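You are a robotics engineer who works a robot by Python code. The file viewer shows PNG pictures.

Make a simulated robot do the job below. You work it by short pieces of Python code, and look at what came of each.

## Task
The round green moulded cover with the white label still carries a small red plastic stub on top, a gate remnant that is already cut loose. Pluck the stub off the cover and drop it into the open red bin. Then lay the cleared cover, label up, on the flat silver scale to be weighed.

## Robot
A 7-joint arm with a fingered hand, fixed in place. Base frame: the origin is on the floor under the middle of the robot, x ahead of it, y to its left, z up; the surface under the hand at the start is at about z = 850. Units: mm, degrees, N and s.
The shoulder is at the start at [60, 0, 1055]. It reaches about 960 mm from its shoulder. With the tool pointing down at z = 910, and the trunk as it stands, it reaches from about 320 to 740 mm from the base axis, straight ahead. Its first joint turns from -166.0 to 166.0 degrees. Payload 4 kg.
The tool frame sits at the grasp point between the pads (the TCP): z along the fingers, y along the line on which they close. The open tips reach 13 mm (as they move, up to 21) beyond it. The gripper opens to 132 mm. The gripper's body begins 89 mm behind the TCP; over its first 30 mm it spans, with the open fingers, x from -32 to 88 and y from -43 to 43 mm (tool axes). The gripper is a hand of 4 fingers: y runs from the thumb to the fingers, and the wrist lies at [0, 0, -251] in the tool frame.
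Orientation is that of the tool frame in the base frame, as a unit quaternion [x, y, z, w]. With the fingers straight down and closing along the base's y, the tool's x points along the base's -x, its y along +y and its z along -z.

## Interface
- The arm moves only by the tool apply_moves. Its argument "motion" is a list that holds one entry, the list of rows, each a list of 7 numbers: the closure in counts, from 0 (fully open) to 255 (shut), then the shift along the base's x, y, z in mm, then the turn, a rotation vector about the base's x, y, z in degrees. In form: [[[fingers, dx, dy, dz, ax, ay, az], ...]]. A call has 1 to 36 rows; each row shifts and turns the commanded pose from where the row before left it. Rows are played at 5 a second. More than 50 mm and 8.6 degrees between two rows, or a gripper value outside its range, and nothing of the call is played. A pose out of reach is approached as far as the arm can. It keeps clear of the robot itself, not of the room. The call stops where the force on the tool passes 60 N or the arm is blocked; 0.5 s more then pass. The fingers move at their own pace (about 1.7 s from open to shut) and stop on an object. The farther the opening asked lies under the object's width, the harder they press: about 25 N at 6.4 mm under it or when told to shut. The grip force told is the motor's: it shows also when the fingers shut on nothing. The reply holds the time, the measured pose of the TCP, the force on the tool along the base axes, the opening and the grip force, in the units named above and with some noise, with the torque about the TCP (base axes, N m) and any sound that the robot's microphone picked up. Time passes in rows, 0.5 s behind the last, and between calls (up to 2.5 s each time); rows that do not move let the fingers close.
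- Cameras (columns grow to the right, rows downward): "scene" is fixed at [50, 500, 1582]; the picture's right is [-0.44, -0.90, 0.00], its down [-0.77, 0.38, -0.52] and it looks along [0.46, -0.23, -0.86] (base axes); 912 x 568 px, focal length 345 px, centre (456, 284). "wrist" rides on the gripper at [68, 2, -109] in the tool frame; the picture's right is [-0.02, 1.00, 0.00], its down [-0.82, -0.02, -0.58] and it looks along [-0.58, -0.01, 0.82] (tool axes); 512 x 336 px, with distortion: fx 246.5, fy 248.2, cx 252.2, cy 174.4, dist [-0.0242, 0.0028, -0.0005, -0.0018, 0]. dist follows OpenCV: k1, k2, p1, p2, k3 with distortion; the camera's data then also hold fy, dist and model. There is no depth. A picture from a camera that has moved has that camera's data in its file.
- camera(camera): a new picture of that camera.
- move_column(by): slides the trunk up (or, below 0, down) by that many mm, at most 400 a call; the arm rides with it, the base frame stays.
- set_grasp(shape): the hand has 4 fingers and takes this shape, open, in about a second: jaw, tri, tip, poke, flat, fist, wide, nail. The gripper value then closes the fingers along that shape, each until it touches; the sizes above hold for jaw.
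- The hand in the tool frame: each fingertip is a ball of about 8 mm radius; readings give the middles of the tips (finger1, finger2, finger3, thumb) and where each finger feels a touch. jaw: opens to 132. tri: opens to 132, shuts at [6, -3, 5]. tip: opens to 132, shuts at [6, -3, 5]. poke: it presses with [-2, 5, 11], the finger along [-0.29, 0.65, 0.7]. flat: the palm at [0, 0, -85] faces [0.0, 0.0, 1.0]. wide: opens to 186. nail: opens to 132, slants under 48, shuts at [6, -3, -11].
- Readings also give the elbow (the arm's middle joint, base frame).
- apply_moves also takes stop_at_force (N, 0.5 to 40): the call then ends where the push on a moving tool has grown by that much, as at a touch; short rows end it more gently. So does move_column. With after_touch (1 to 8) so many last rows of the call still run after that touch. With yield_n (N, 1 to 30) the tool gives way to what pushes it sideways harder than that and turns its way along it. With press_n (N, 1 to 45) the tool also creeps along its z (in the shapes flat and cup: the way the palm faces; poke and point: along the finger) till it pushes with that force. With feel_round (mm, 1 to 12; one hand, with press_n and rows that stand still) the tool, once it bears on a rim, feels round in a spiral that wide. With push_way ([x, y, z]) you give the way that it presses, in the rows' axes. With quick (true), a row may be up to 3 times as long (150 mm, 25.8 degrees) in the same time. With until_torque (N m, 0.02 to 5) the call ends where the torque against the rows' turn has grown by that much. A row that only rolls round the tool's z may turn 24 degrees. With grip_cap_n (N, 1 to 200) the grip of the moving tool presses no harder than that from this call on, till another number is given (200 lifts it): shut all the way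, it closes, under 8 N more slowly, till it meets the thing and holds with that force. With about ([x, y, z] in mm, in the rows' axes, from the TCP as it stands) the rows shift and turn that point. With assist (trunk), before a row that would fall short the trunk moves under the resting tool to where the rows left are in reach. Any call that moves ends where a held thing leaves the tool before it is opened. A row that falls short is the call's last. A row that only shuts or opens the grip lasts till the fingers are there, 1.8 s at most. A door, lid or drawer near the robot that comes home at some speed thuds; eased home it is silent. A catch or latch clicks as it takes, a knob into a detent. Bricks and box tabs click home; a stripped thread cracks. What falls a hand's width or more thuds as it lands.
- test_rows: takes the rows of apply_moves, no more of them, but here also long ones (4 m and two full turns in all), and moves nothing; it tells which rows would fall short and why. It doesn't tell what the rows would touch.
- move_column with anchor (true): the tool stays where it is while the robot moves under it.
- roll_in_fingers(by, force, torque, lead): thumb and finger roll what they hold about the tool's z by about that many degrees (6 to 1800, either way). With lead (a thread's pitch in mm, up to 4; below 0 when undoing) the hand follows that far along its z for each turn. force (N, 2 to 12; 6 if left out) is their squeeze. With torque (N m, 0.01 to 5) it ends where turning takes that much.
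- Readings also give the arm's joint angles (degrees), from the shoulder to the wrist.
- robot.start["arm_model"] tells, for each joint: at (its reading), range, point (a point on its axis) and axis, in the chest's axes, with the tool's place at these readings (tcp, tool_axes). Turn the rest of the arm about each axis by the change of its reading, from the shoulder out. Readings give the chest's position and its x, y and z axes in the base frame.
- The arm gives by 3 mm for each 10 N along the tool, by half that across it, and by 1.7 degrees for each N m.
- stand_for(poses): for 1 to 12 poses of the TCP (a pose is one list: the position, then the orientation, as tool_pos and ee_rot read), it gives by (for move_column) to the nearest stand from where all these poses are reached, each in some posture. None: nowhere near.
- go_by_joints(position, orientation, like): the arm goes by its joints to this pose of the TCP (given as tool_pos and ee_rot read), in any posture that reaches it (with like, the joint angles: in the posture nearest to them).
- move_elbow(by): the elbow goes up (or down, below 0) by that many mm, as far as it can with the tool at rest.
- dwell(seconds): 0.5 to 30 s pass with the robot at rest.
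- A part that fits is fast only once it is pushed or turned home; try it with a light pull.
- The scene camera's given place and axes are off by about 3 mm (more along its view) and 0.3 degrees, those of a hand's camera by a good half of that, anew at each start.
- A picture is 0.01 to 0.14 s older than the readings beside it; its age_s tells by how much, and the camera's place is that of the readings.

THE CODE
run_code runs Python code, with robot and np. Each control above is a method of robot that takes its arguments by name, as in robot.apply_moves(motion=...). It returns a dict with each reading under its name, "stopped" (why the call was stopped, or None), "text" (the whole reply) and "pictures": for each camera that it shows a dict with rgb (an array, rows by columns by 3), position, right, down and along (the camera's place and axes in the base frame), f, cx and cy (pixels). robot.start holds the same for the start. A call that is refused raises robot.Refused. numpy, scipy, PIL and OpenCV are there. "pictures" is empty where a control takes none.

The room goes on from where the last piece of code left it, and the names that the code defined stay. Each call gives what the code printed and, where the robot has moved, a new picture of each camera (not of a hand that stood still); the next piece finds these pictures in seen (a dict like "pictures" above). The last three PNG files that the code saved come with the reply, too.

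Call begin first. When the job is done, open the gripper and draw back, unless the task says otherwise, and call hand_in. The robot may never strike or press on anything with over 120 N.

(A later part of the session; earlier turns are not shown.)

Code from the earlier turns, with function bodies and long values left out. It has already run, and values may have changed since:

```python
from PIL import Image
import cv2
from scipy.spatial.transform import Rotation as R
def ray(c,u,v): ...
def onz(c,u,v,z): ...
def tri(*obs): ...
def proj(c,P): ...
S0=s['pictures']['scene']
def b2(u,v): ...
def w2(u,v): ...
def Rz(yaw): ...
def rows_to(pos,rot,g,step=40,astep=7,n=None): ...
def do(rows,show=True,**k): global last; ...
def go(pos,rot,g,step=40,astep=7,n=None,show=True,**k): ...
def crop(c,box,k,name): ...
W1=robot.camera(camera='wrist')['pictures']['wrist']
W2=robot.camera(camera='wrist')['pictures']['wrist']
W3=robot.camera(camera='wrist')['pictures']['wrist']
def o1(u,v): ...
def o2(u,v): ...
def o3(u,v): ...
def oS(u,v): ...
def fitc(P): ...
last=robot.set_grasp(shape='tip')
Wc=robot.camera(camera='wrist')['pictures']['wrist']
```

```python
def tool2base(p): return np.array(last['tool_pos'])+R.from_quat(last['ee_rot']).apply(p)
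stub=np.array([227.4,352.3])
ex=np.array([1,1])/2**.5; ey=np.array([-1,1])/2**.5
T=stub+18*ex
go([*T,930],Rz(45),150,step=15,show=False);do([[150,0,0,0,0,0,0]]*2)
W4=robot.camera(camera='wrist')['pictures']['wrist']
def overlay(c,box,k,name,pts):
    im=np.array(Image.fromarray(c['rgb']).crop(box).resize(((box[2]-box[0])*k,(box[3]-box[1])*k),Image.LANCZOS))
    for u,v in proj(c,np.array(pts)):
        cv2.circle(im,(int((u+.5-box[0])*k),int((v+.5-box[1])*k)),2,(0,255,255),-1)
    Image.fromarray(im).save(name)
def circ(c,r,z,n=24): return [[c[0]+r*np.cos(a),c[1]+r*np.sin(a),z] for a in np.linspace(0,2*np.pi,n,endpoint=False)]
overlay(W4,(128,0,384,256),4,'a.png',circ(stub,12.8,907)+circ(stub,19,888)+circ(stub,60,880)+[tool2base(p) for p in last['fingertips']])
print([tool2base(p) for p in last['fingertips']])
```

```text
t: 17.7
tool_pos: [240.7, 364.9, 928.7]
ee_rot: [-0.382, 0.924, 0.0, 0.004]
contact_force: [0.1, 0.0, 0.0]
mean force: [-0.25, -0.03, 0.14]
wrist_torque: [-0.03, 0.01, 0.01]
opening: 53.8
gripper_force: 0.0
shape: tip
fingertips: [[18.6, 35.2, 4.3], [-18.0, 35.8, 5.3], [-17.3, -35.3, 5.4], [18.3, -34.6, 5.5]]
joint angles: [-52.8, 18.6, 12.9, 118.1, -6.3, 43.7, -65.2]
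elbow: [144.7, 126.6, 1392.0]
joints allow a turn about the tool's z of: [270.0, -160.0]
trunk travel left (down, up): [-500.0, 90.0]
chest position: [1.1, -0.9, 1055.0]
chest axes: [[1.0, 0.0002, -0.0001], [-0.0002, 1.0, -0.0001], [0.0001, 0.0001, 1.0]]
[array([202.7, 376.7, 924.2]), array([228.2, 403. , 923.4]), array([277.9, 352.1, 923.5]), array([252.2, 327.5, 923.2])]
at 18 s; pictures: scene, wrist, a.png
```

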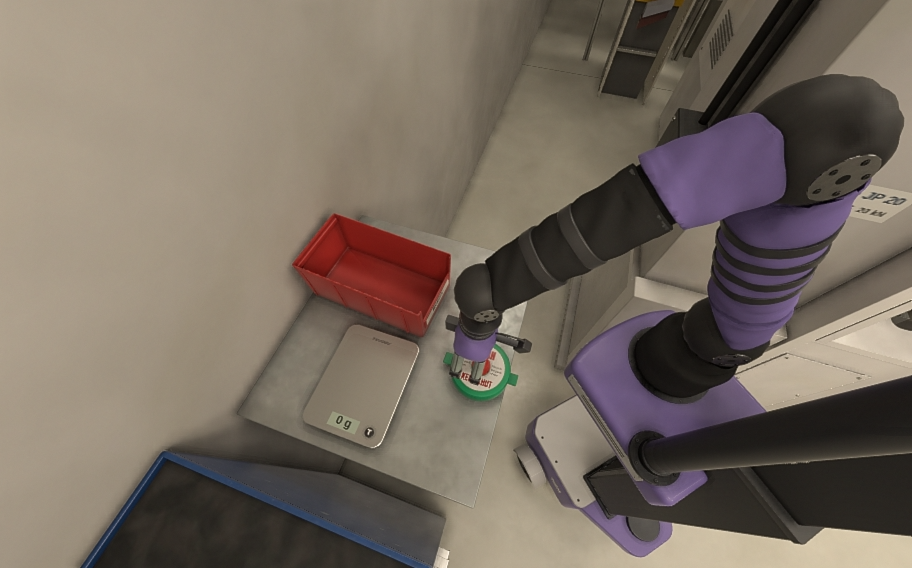

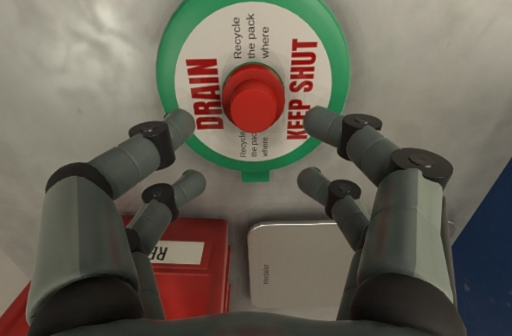

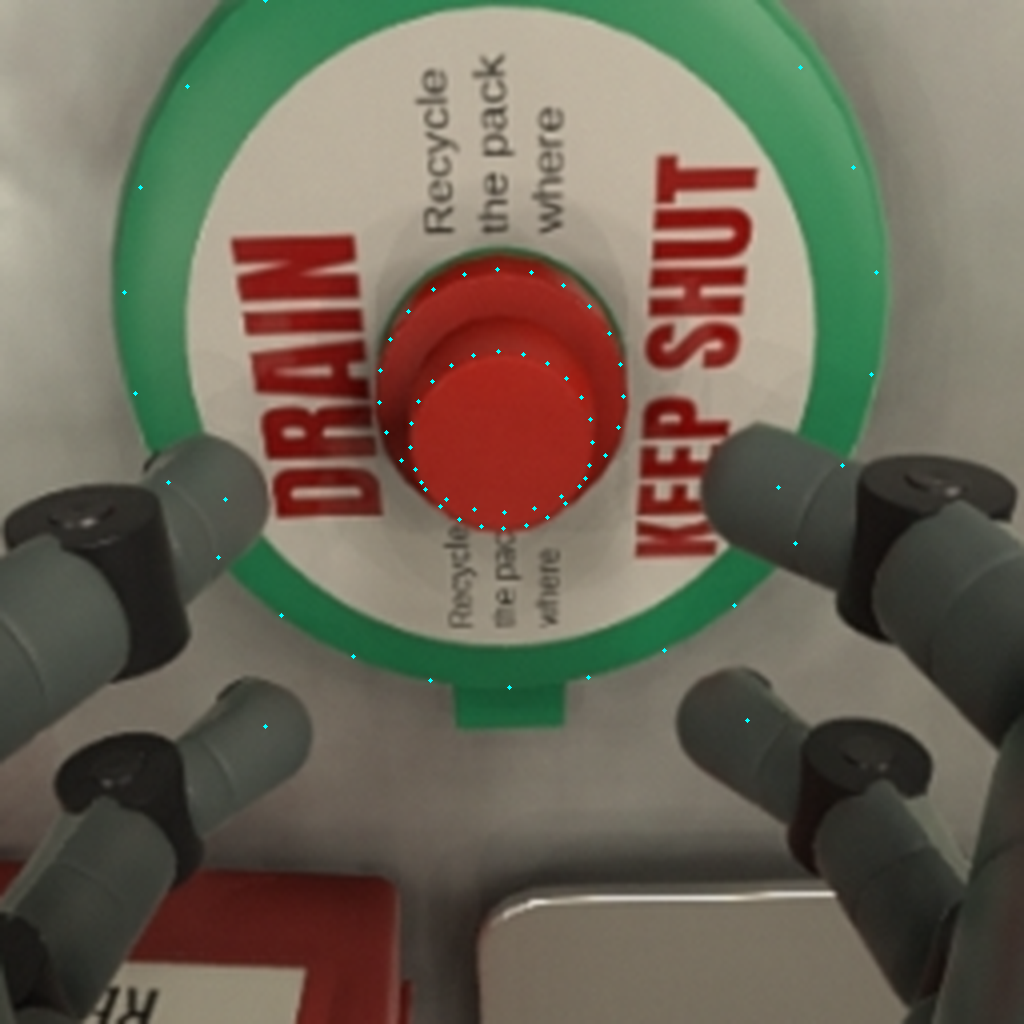

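```python
stub=stub+1.8*ey
T=stub+18*ex
go([*T,904.5],Rz(45),150,step=6,stop_at_force=4,show=False);print(last['stopped'],last['tool_pos'],last['contact_force'])
do([[150,0,0,0,0,0,0]]*2)
W5=robot.camera(camera='wrist')['pictures']['wrist']
crop(W5,(128,0,384,256),4,'a.png')
```

```text
None [238.9, 368.3, 906.1] [1.3, 0.6, -0.2]
t: 19.6
tool_pos: [239.1, 368.1, 906.1]
ee_rot: [-0.382, 0.924, -0.004, -0.002]
contact_force: [-0.2, 0.0, -0.1]
mean force: [0.32, -0.13, 0.29]
wrist_torque: [0.02, -0.01, 0.0]
opening: 53.8
gripper_force: 0.0
shape: tip
fingertips: [[18.6, 35.2, 4.3], [-18.0, 35.8, 5.3], [-17.3, -35.3, 5.4], [18.3, -34.6, 5.5]]
joint angles: [-55.7, 21.5, 10.1, 118.8, -6.1, 40.4, -65.1]
elbow: [151.0, 145.0, 1386.0]
joints allow a turn about the tool's z of: [280.0, -160.0]
trunk travel left (down, up): [-500.0, 90.0]
chest position: [1.1, -1.0, 1055.4]
chest axes: [[1.0, 0.0002, -0.0001], [-0.0002, 1.0, -0.0001], [0.0001, 0.0001, 1.0]]
at 20 s; pictures: scene, wrist, a.png
```

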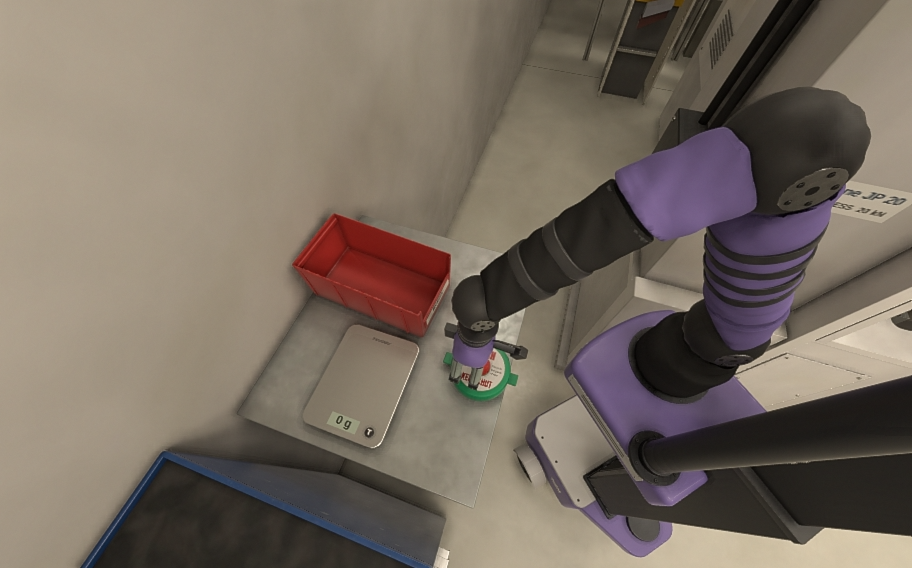

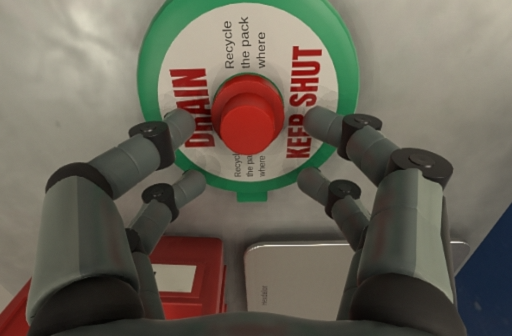

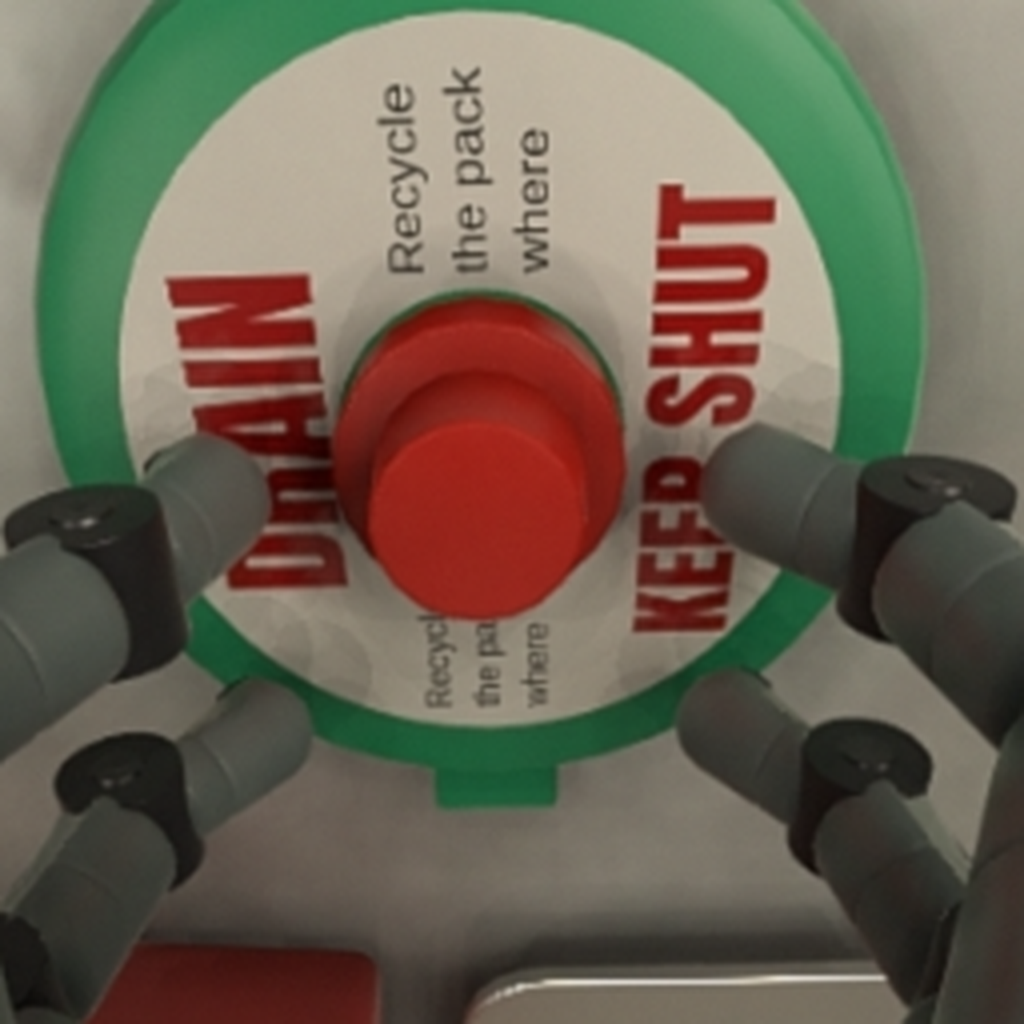

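```python
d=-0.7*ey-1.0*ex
do([[150,d[0],d[1],-1.7,0,0,0],[150,0,0,0,0,0,0]],show=False);print(last['tool_pos'],last['contact_force'])
do([[g,0,0,0,0,0,0] for g in (170,185,195,205,220,255,255,255)],grip_cap_n=9)
crop(robot.camera(camera='wrist')['pictures']['wrist'],(128,0,384,256),4,'a.png')
```

```text
[238.8, 367.7, 903.3] [-0.3, -1.3, -0.3]
t: 22.5
tool_pos: [238.7, 367.7, 903.8]
ee_rot: [-0.382, 0.924, -0.004, -0.002]
contact_force: [0.5, -0.4, 1.7]
mean force: [-0.02, 0.07, 0.69]
wrist_torque: [-0.02, 0.04, -0.02]
opening: 28.4
gripper_force: 5.0
shape: tip
fingertips: [[17.9, 24.4, 4.8], [-18.0, 13.1, 3.5], [-17.6, -13.7, 3.4], [18.4, -23.6, 4.4]]
touch: [[18.7, 18.9, 8.4], -, -, [19.3, -19.1, 8.7]]
joint angles: [-55.7, 21.5, 10.1, 119.0, -6.1, 40.3, -65.1]
elbow: [150.4, 142.0, 1389.8]
joints allow a turn about the tool's z of: [280.0, -160.0]
trunk travel left (down, up): [-500.0, 90.0]
chest position: [1.1, -1.0, 1055.4]
chest axes: [[1.0, 0.0002, -0.0001], [-0.0002, 1.0, -0.0001], [0.0001, 0.0001, 1.0]]
at 23 s; pictures: scene, wrist, a.png
```

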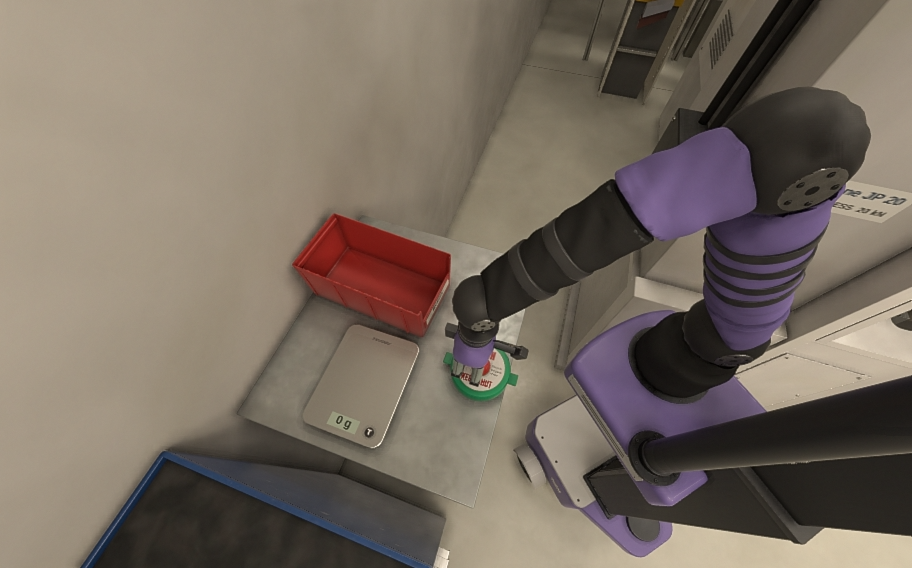

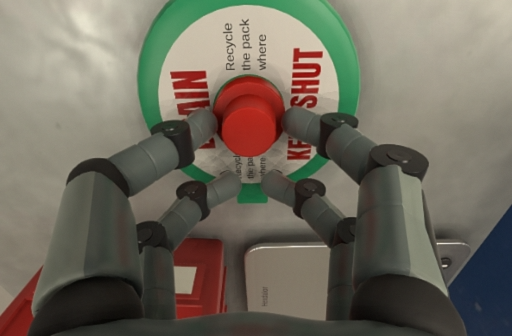

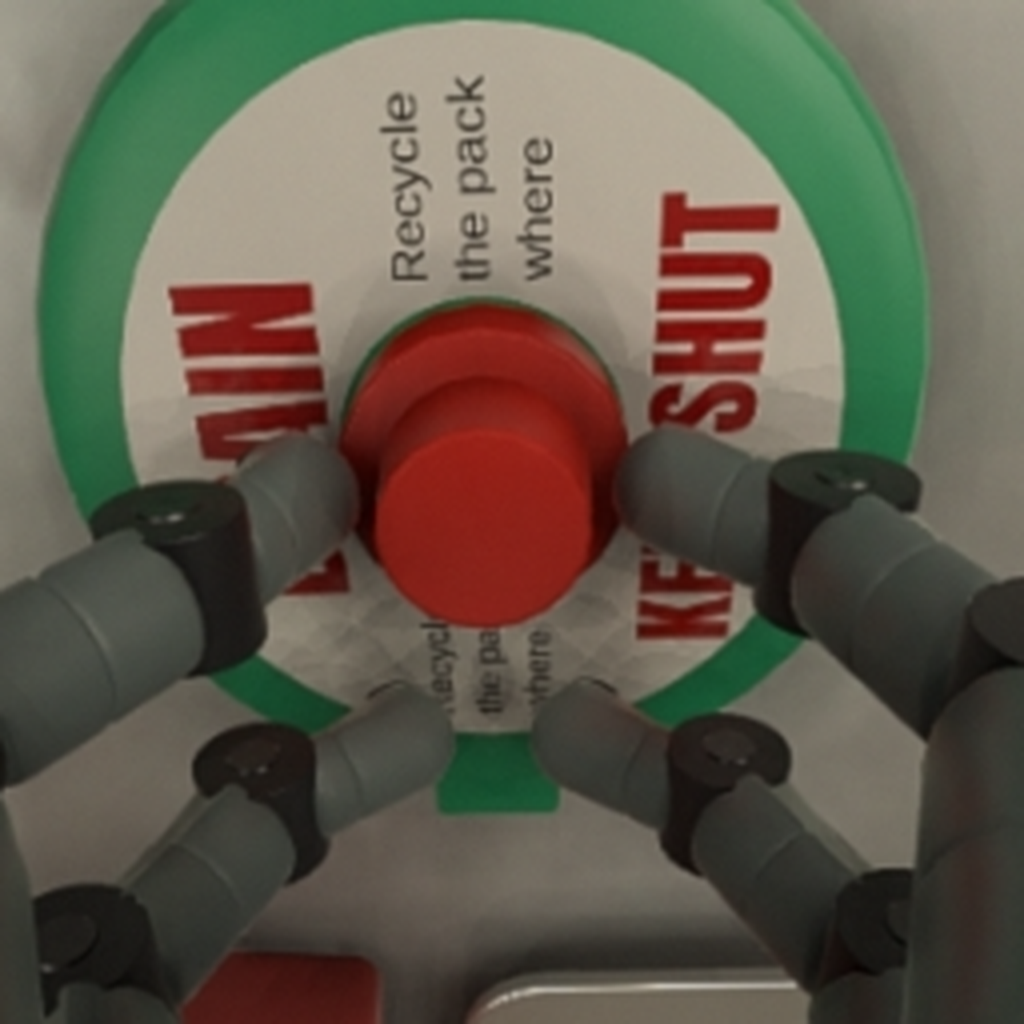

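```python
do([[170,0,0,0,0,0,0]]*3,show=False)
do([[170,0,0,4.3,0,0,0],[170,0,0,0,0,0,0]],show=False);print(last['tool_pos'],last['contact_force'])
do([[g,0,0,0,0,0,0] for g in (185,195,205,220,255,255,255)],grip_cap_n=12)
crop(robot.camera(camera='wrist')['pictures']['wrist'],(128,0,384,256),4,'a.png')
```

```text
[238.4, 365.4, 907.7] [-0.3, -0.9, 0.1]
t: 26.8
tool_pos: [238.2, 367.2, 908.6]
ee_rot: [-0.382, 0.924, -0.003, -0.002]
contact_force: [-1.0, 0.0, 3.4]
mean force: [-0.12, -0.1, 1.09]
wrist_torque: [0.01, 0.08, 0.0]
opening: 22.3
gripper_force: 12.2
shape: tip
fingertips: [[18.0, 18.4, 4.4], [-17.2, 5.6, 0.6], [-17.3, -5.3, 0.0], [17.1, -19.9, 3.6]]
touch: [[18.0, 16.8, 12.1], -, -, [17.8, -14.8, 6.5]]
joint angles: [-55.4, 21.0, 10.3, 119.0, -5.8, 40.9, -65.4]
elbow: [148.0, 142.0, 1387.2]
joints allow a turn about the tool's z of: [280.0, -160.0]
trunk travel left (down, up): [-500.0, 90.0]
chest position: [1.1, -1.1, 1055.4]
chest axes: [[1.0, 0.0002, 0.0], [-0.0002, 1.0, 0.0], [0.0, 0.0, 1.0]]
at 27 s; pictures: scene, wrist, a.png
```

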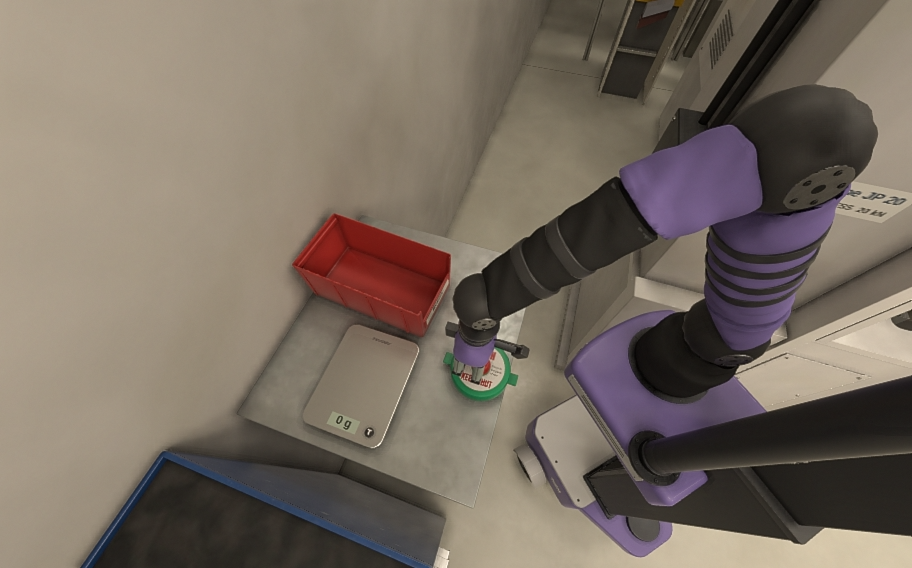

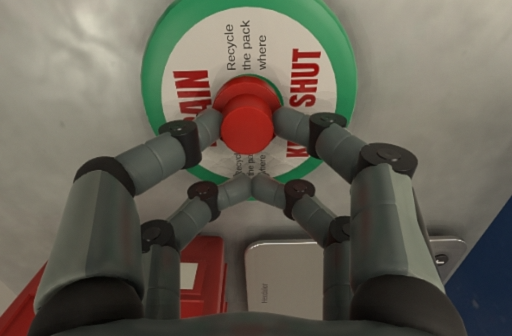

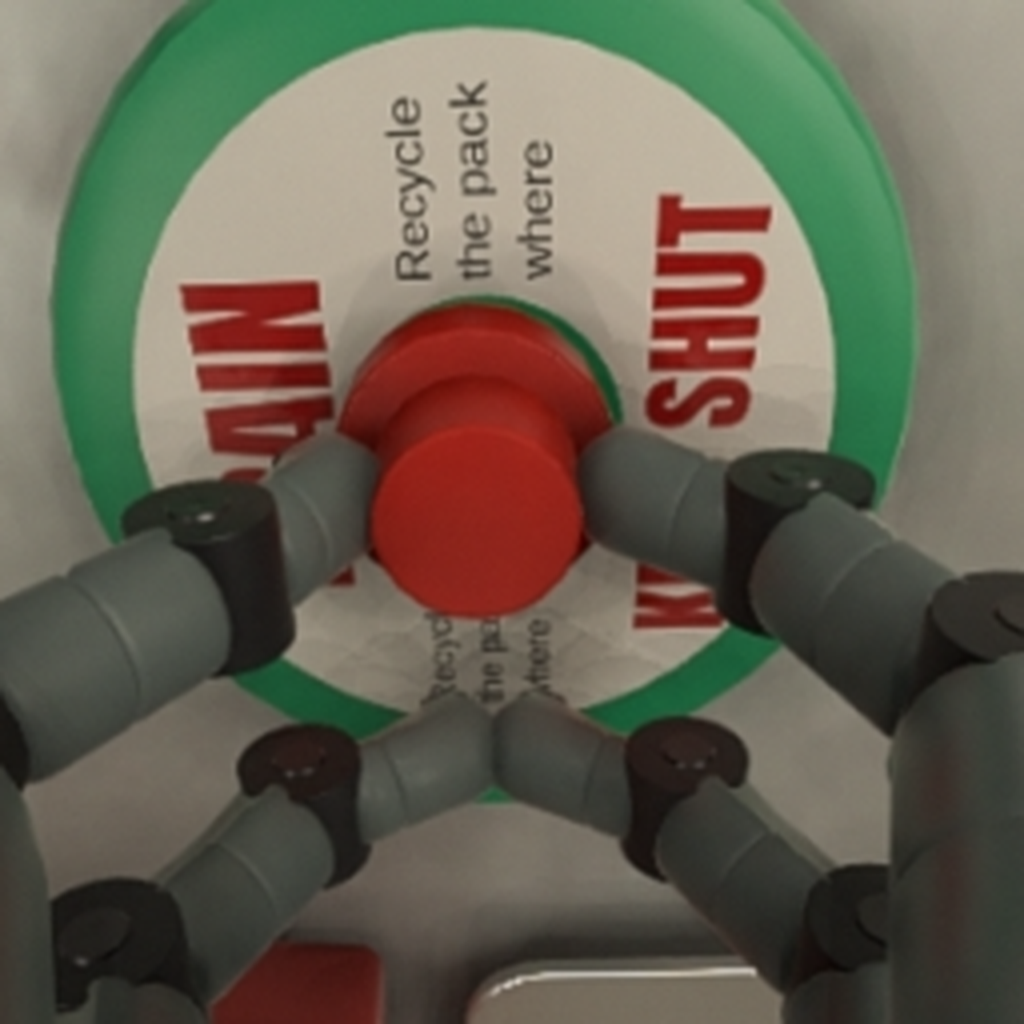

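```python
do([[255,0,0,3,0,0,0]]*4+[[255,0,0,6,0,0,0]]*4+[[255,0,0,0,0,0,0]]*2)
crop(robot.camera(camera='wrist')['pictures']['wrist'],(128,0,384,256),4,'a.png')
```

```text
t: 28.9
tool_pos: [239.4, 365.8, 943.9]
ee_rot: [-0.382, 0.924, -0.004, -0.001]
contact_force: [0.5, -0.6, -0.3]
mean force: [0.16, -0.1, -0.21]
wrist_torque: [0.01, 0.03, 0.01]
opening: 22.1
gripper_force: 12.4
shape: tip
fingertips: [[18.0, 18.4, 4.4], [-17.2, 5.6, 0.6], [-17.3, -5.3, 0.0], [17.7, -20.5, 4.4]]
touch: [[17.6, 15.9, 11.6], -, -, [18.1, -15.1, 5.9]]
joint angles: [-54.5, 17.3, 11.1, 116.8, -4.8, 46.6, -66.3]
elbow: [139.8, 122.6, 1395.0]
joints allow a turn about the tool's z of: [260.0, -160.0]
trunk travel left (down, up): [-500.0, 90.0]
chest position: [1.2, -0.9, 1055.4]
chest axes: [[1.0, 0.0002, -0.0002], [-0.0002, 1.0, -0.0002], [0.0002, 0.0002, 1.0]]
at 29 s; pictures: scene, wrist, a.png
```

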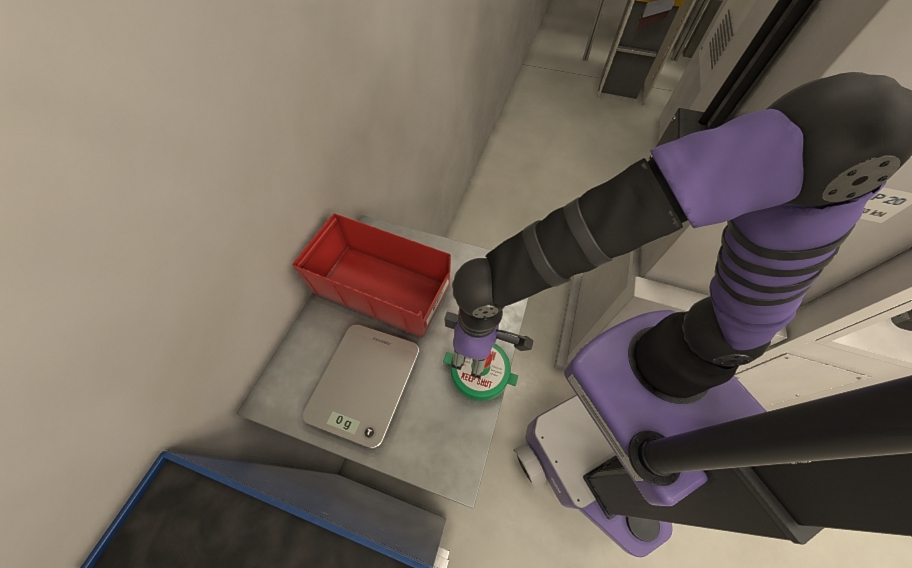

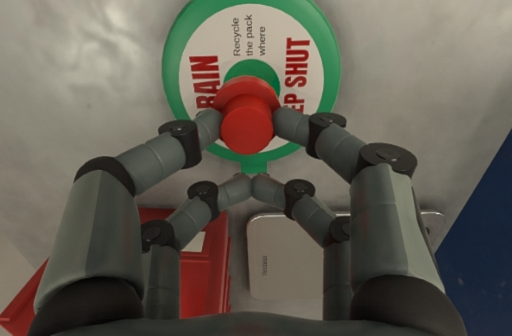

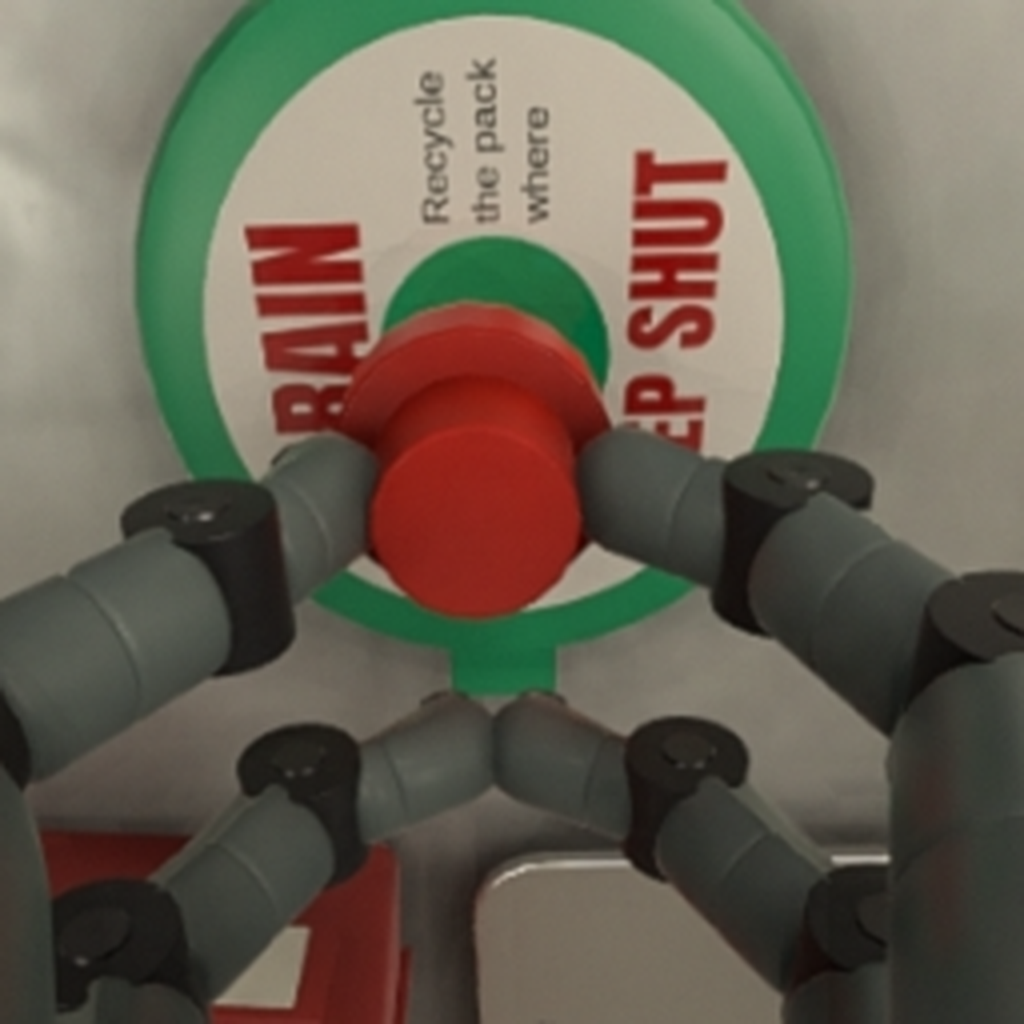

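```python
for z in (965,975):
    print(z,[ (round(onz(S0,*b2(*p),z)[:2]@ex),round(onz(S0,*b2(*p),z)[:2]@ey)) for p in ((343,71),(691,193),(603,367),(218,226))])
def uv(u,v,z): return [*(u*ex+v*ey),z]
go([239,366,1050],Rz(45),255,step=20,show=False);print(last['opening'],last.get('touch'))
go(uv(600,-20,1050),Rz(45),255,step=22,show=False);do([[255,0,0,0,0,0,0]]*2)
W6=robot.camera(camera='wrist')['pictures']['wrist']
crop(W6,(0,0,512,336),3,'a.png')
```

```text
965 [(847, -126), (546, -102), (554, 50), (859, 35)]
975 [(839, -119), (544, -96), (552, 55), (851, 39)]
22.1 [[18.0, 16.0, 12.3], None, None, [17.9, -14.8, 5.9]]
t: 33.3
tool_pos: [438.8, 411.7, 1052.0]
ee_rot: [-0.382, 0.924, 0.0, 0.001]
contact_force: [-0.2, -0.1, 0.3]
mean force: [0.13, -0.08, -0.05]
wrist_torque: [0.01, -0.01, 0.03]
opening: 20.7
gripper_force: 12.5
shape: tip
fingertips: [[18.0, 18.4, 4.4], [-17.2, 5.6, 0.6], [-17.3, -5.3, 0.0], [17.7, -20.5, 4.4]]
touch: [[18.5, 15.7, 12.8], -, -, [17.9, -15.6, 5.8]]
joint angles: [-43.0, 32.6, 7.2, 71.6, -4.1, 75.9, -84.8]
elbow: [222.2, 161.6, 1346.1]
joints allow a turn about the tool's z of: [290.0, -100.0]
trunk travel left (down, up): [-500.0, 90.0]
chest position: [1.2, -1.0, 1055.2]
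chest axes: [[1.0, 0.0002, -0.0002], [-0.0002, 1.0, -0.0001], [0.0002, 0.0001, 1.0]]
at 33 s; pictures: scene, wrist, a.png
```

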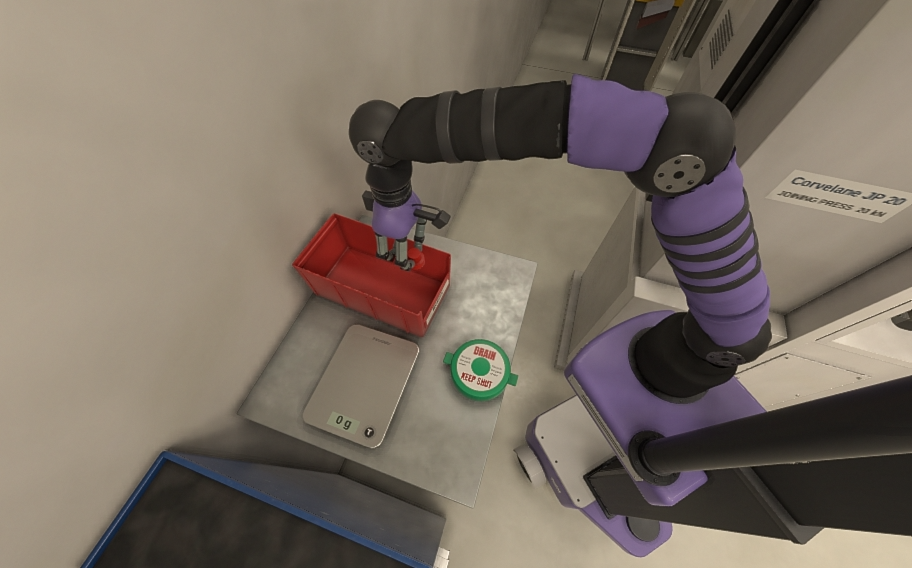

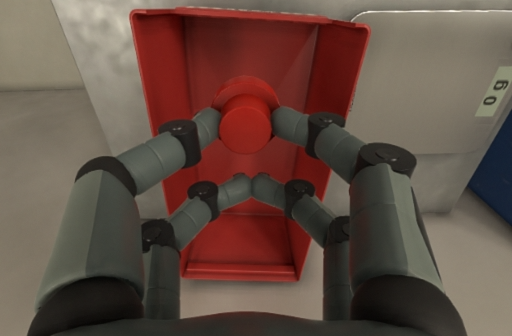

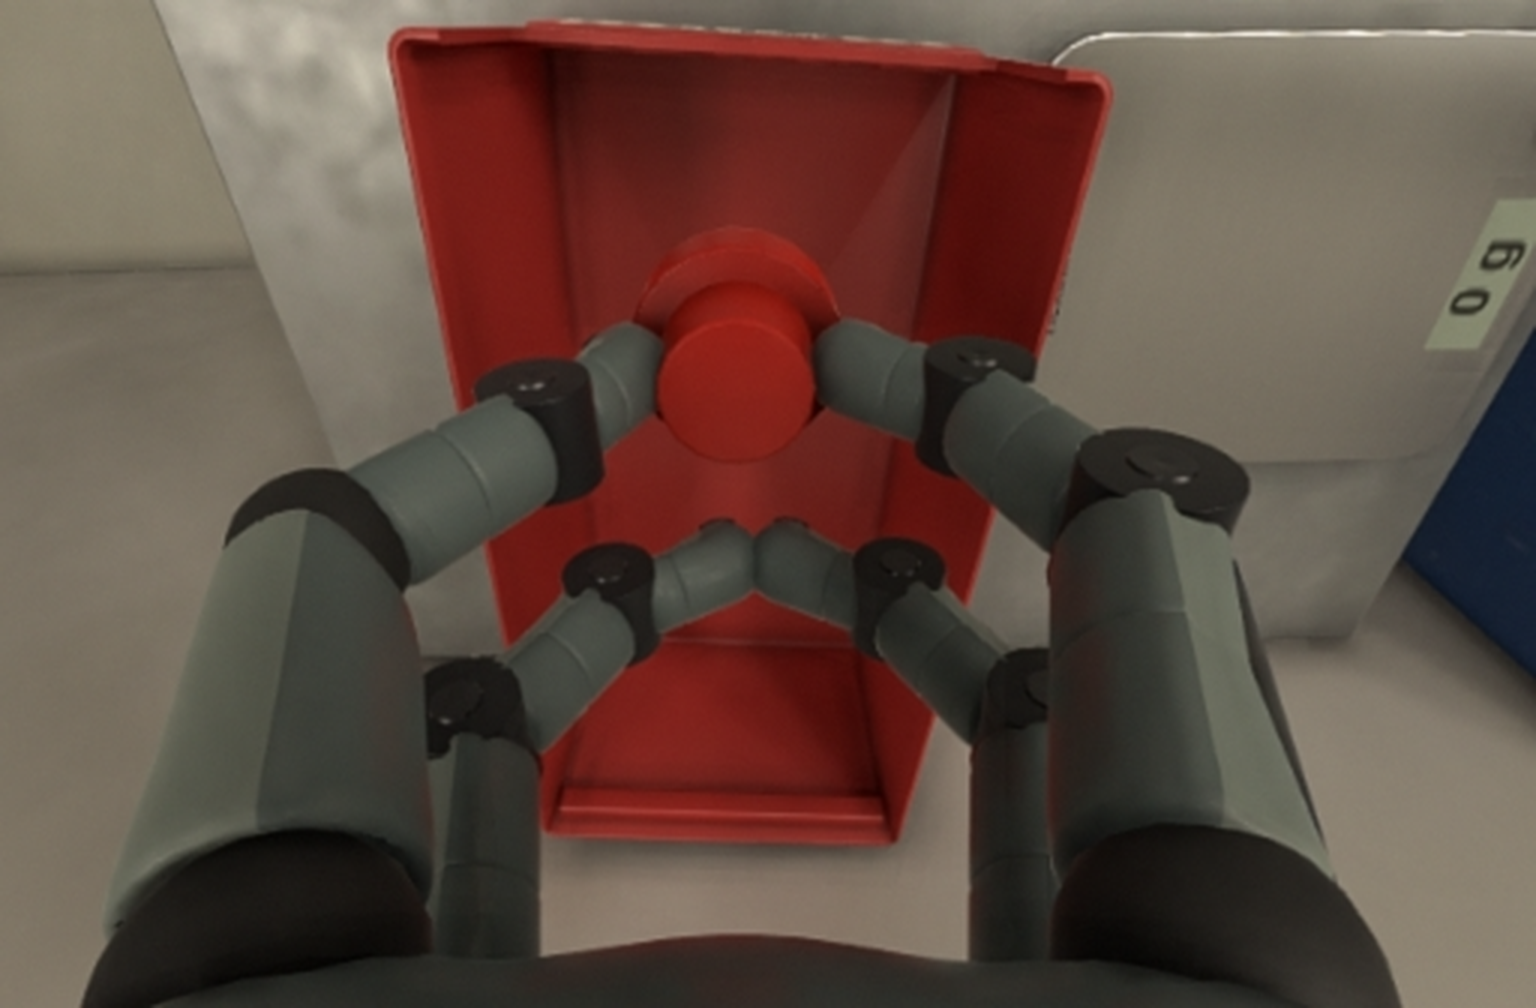

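```python
def o6(u,v): return (W6,u/3-.5,v/3-.5)
def oB(u,v): return (S0,*b2(u,v))
def show(n,t): X,e=t;print(n,'u,v,z',round(X[:2]@ex,1),round(X[:2]@ey,1),round(X[2],1),e)
show('nearL',tri(o6(392,32),oB(691,193)))
show('nearR',tri(o6(1110,78),oB(603,367)))
show('farL',tri(o6(543,835),oB(343,71)))
show('farR',tri(o6(895,843),oB(218,226)))
show('floor farL',tri(o6(588,640),oB(386,172)))
for z in (970,975,980):
    print(z,[ (round(onz(*o6(*p),z)[:2]@ex),round(onz(*o6(*p),z)[:2]@ey)) for p in ((392,32),(1110,78),(543,835),(895,843))])
print('floor',[ (round(onz(*o6(*p),855)[:2]@ex),round(onz(*o6(*p),855)[:2]@ey)) for p in ((555,55),(952,80),(588,640),(860,648))])
# knuckle width
print(last['tool_pos'])
```

```text
nearL u,v,z 537.1 -85.4 993.4 [2.8, 2.8]
nearR u,v,z 548.9 56.9 980.3 [1.5, 1.5]
farL u,v,z 848.8 -127.9 962.5 [0.0, 0.0]
farR u,v,z 856.0 36.7 966.4 [1.6, 1.6]
floor farL u,v,z 854.4 -132.2 825.0 [1.6, 1.6]
970 [(535, -97), (548, 61), (837, -124), (847, 36)]
975 [(535, -95), (548, 59), (829, -121), (839, 35)]
980 [(535, -93), (547, 57), (821, -118), (831, 34)]
floor [(546, -90), (557, 51), (827, -123), (838, 32)]
[438.8, 411.7, 1052.0]
at 33 s; pictures: none, as the robot has not moved
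```

```python
rows=rows_to(uv(670,-33,1040),Rz(-50),255,step=20,astep=7)
print(robot.test_rows(motion=[[[float(x) for x in r] for r in rows+[[255,0,0,-128,0,0,0]]]])['text'])
do(rows,show=False);print(last['tool_pos'],last['ee_rot'],last.get('touch'))
go(uv(670,-33,960),Rz(-50),255,step=10,stop_at_force=4)
```

```text
every row is in reach
fingertips at the last pose, as now bent (base frame): [[500.0, 475.0, 905.0], [514.0, 440.0, 910.0], [505.0, 432.0, 910.0], [471.0, 451.0, 906.0]]
[498.3, 451.6, 1037.5] [0.424, 0.906, 0.001, -0.002] [[18.1, 16.9, 13.4], None, None, [18.0, -15.3, 5.7]]
t: 40.2
tool_pos: [495.8, 449.9, 961.1]
ee_rot: [0.424, 0.906, -0.001, 0.0]
contact_force: [-0.1, -0.6, -0.3]
wrist_torque: [0.02, 0.03, -0.01]
opening: 20.9
gripper_force: 12.1
shape: tip
fingertips: [[18.0, 18.4, 4.4], [-17.2, 5.6, 0.6], [-17.3, -5.3, 0.0], [17.7, -20.5, 4.4]]
touch: [[18.2, 16.1, 13.7], -, -, [18.0, -16.3, 6.1]]
joint angles: [-51.6, 48.4, -11.8, 59.4, 9.0, 73.1, 1.2]
elbow: [253.9, 231.1, 1273.6]
joints allow a turn about the tool's z of: [190.0, -190.0]
trunk travel left (down, up): [-500.0, 90.0]
chest position: [1.2, -0.9, 1054.9]
chest axes: [[1.0, 0.0002, -0.0002], [-0.0002, 1.0, -0.0002], [0.0002, 0.0002, 1.0]]
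at 40 s; pictures: scene, wrist
```

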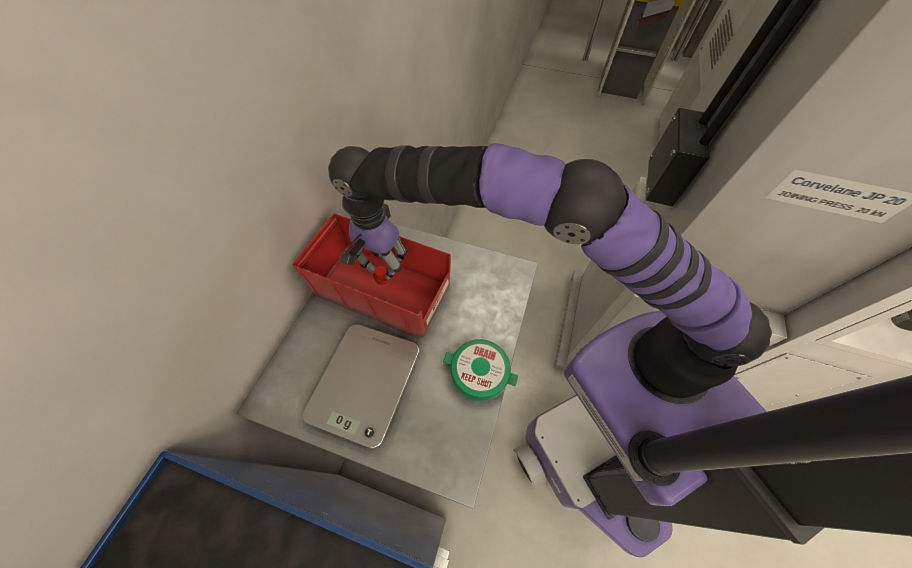

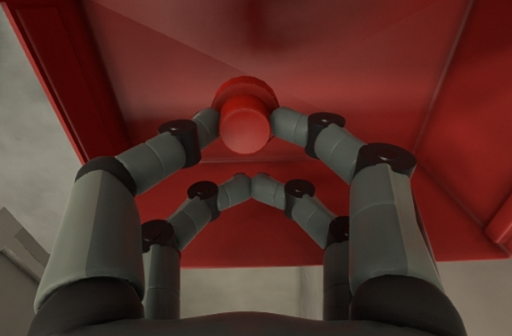

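```python
go(uv(670,-33,912),None,255,step=10,stop_at_force=4,show=False);print(last['stopped'],last['tool_pos'],last['contact_force'],last.get('touch'))
do([[g,0,0,0,0,0,0] for g in (200,180,150,150,150)])
crop(robot.camera(camera='wrist')['pictures']['wrist'],(0,0,512,336),2,'a.png')
go(uv(670,-33,1050),None,150,step=25)
```

```text
None [496.8, 448.4, 911.3] [-0.2, -0.8, -0.6] [[18.6, 15.0, 12.8], None, None, [18.0, -15.9, 5.7]]
t: 45.1
tool_pos: [496.7, 448.2, 911.5]
ee_rot: [0.424, 0.906, -0.001, 0.001]
contact_force: [0.6, -0.5, 0.6]
mean force: [0.0, 0.09, -0.05]
wrist_torque: [0.02, 0.0, 0.04]
opening: 53.8
gripper_force: 0.0
shape: tip
fingertips: [[17.7, 34.8, 5.5], [-18.3, 34.9, 4.9], [-18.0, -35.1, 4.7], [18.2, -35.2, 4.5]]
joint angles: [-51.4, 50.9, -11.1, 63.2, 9.2, 66.8, 0.8]
elbow: [258.8, 238.7, 1255.6]
joints allow a turn about the tool's z of: [190.0, -200.0]
trunk travel left (down, up): [-500.0, 90.0]
chest position: [1.2, -0.9, 1054.9]
chest axes: [[1.0, 0.0002, -0.0002], [-0.0002, 1.0, -0.0001], [0.0002, 0.0001, 1.0]]
t: 46.7
tool_pos: [498.6, 451.8, 1049.8]
ee_rot: [0.424, 0.906, -0.001, 0.001]
contact_force: [-0.1, -0.1, -0.1]
wrist_torque: [0.0, 0.0, -0.02]
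opening: 53.9
gripper_force: 0.0
shape: tip
fingertips: [[17.7, 34.8, 5.5], [-18.3, 34.9, 4.9], [-18.0, -35.1, 4.7], [18.2, -35.2, 4.5]]
joint angles: [-50.1, 47.7, -10.8, 45.0, 7.8, 87.8, 2.7]
elbow: [257.5, 223.9, 1276.9]
joints allow a turn about the tool's z of: [180.0, -190.0]
trunk travel left (down, up): [-500.0, 90.0]
chest position: [1.3, -1.0, 1054.9]
chest axes: [[1.0, 0.0002, -0.0002], [-0.0002, 1.0, -0.0001], [0.0002, 0.0001, 1.0]]
at 47 s; pictures: scene, wrist, a.png
```

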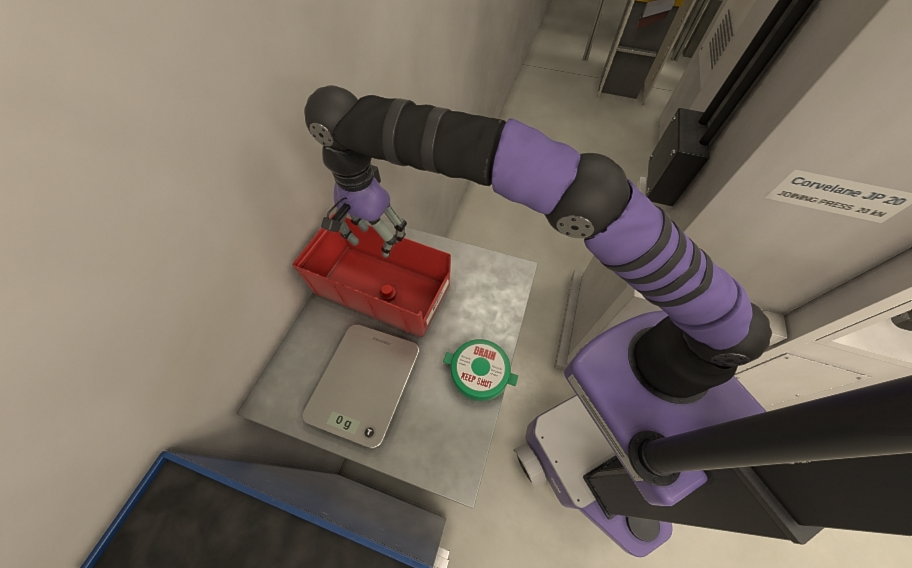

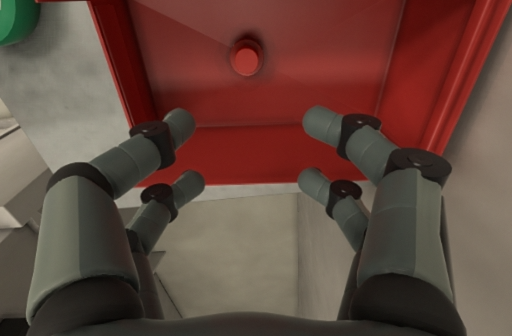

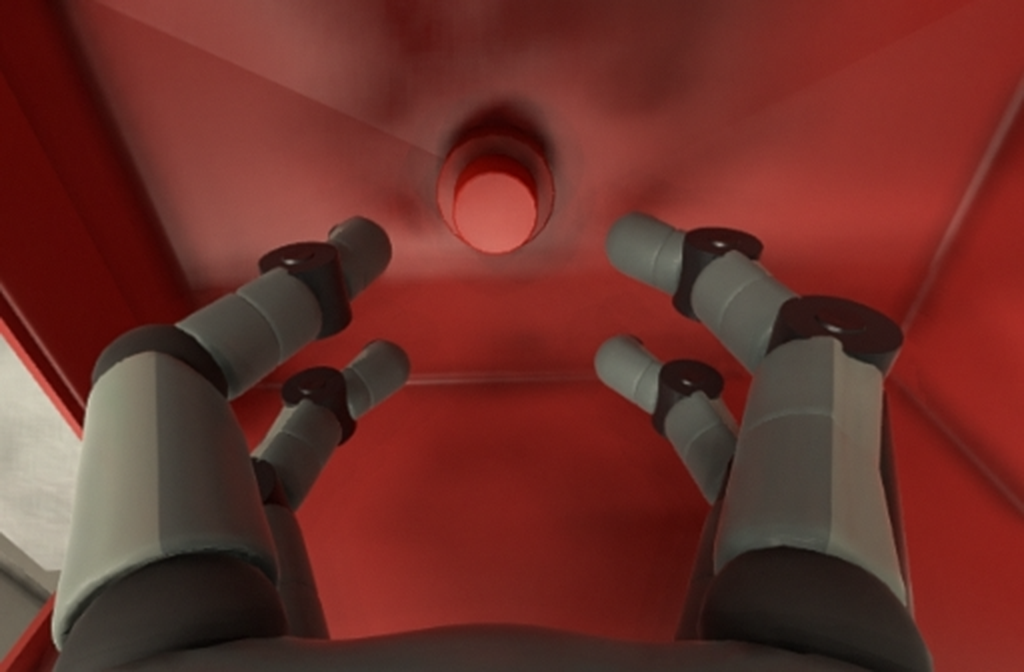

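```python
go(uv(560,190,1050),Rz(45),150,step=30,show=False)
last=robot.set_grasp(shape='jaw')
do([[0]*7]*2,show=False);print(last['tool_pos'],last['opening'])
W7=robot.camera(camera='wrist')['pictures']['wrist']
crop(W7,(0,0,512,336),3,'a.png')
go([*stub,950],Rz(45),0,step=25,show=False) if False else None
go([*stub,1040],Rz(45),0,step=30,show=False)
go([*stub,930],Rz(45),0,step=25,show=False);do([[0]*7]*2)
W8=robot.camera(camera='wrist')['pictures']['wrist']
overlay(W8,(0,0,512,336),3,'b.png',circ(stub,60,880,48)+circ(stub,49.7,880,48)+[tool2base(p) for p in last['fingertips']])
```

```text
[261.7, 529.9, 1051.7] 130.9
t: 55.2
tool_pos: [223.2, 353.6, 929.1]
ee_rot: [-0.382, 0.924, -0.003, 0.0]
contact_force: [-0.3, -0.7, -0.8]
mean force: [-0.09, 0.02, -0.28]
wrist_torque: [0.03, 0.02, -0.03]
opening: 130.9
gripper_force: 0.0
shape: jaw
fingertips: [[17.8, 74.2, 6.2], [-18.5, 75.1, 4.8], [-17.8, -73.4, 5.4], [18.3, -74.3, 4.9]]
joint angles: [-58.8, 16.5, 7.3, 121.3, -3.4, 42.5, -66.6]
elbow: [128.8, 121.9, 1401.8]
joints allow a turn about the tool's z of: [260.0, -160.0]
trunk travel left (down, up): [-500.0, 90.0]
chest position: [-0.9, 1.7, 1055.8]
chest axes: [[1.0, 0.0002, -0.0001], [-0.0002, 1.0, -0.0001], [0.0001, 0.0001, 1.0]]
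at 55 s; pictures: scene, wrist, a.png, b.png
```

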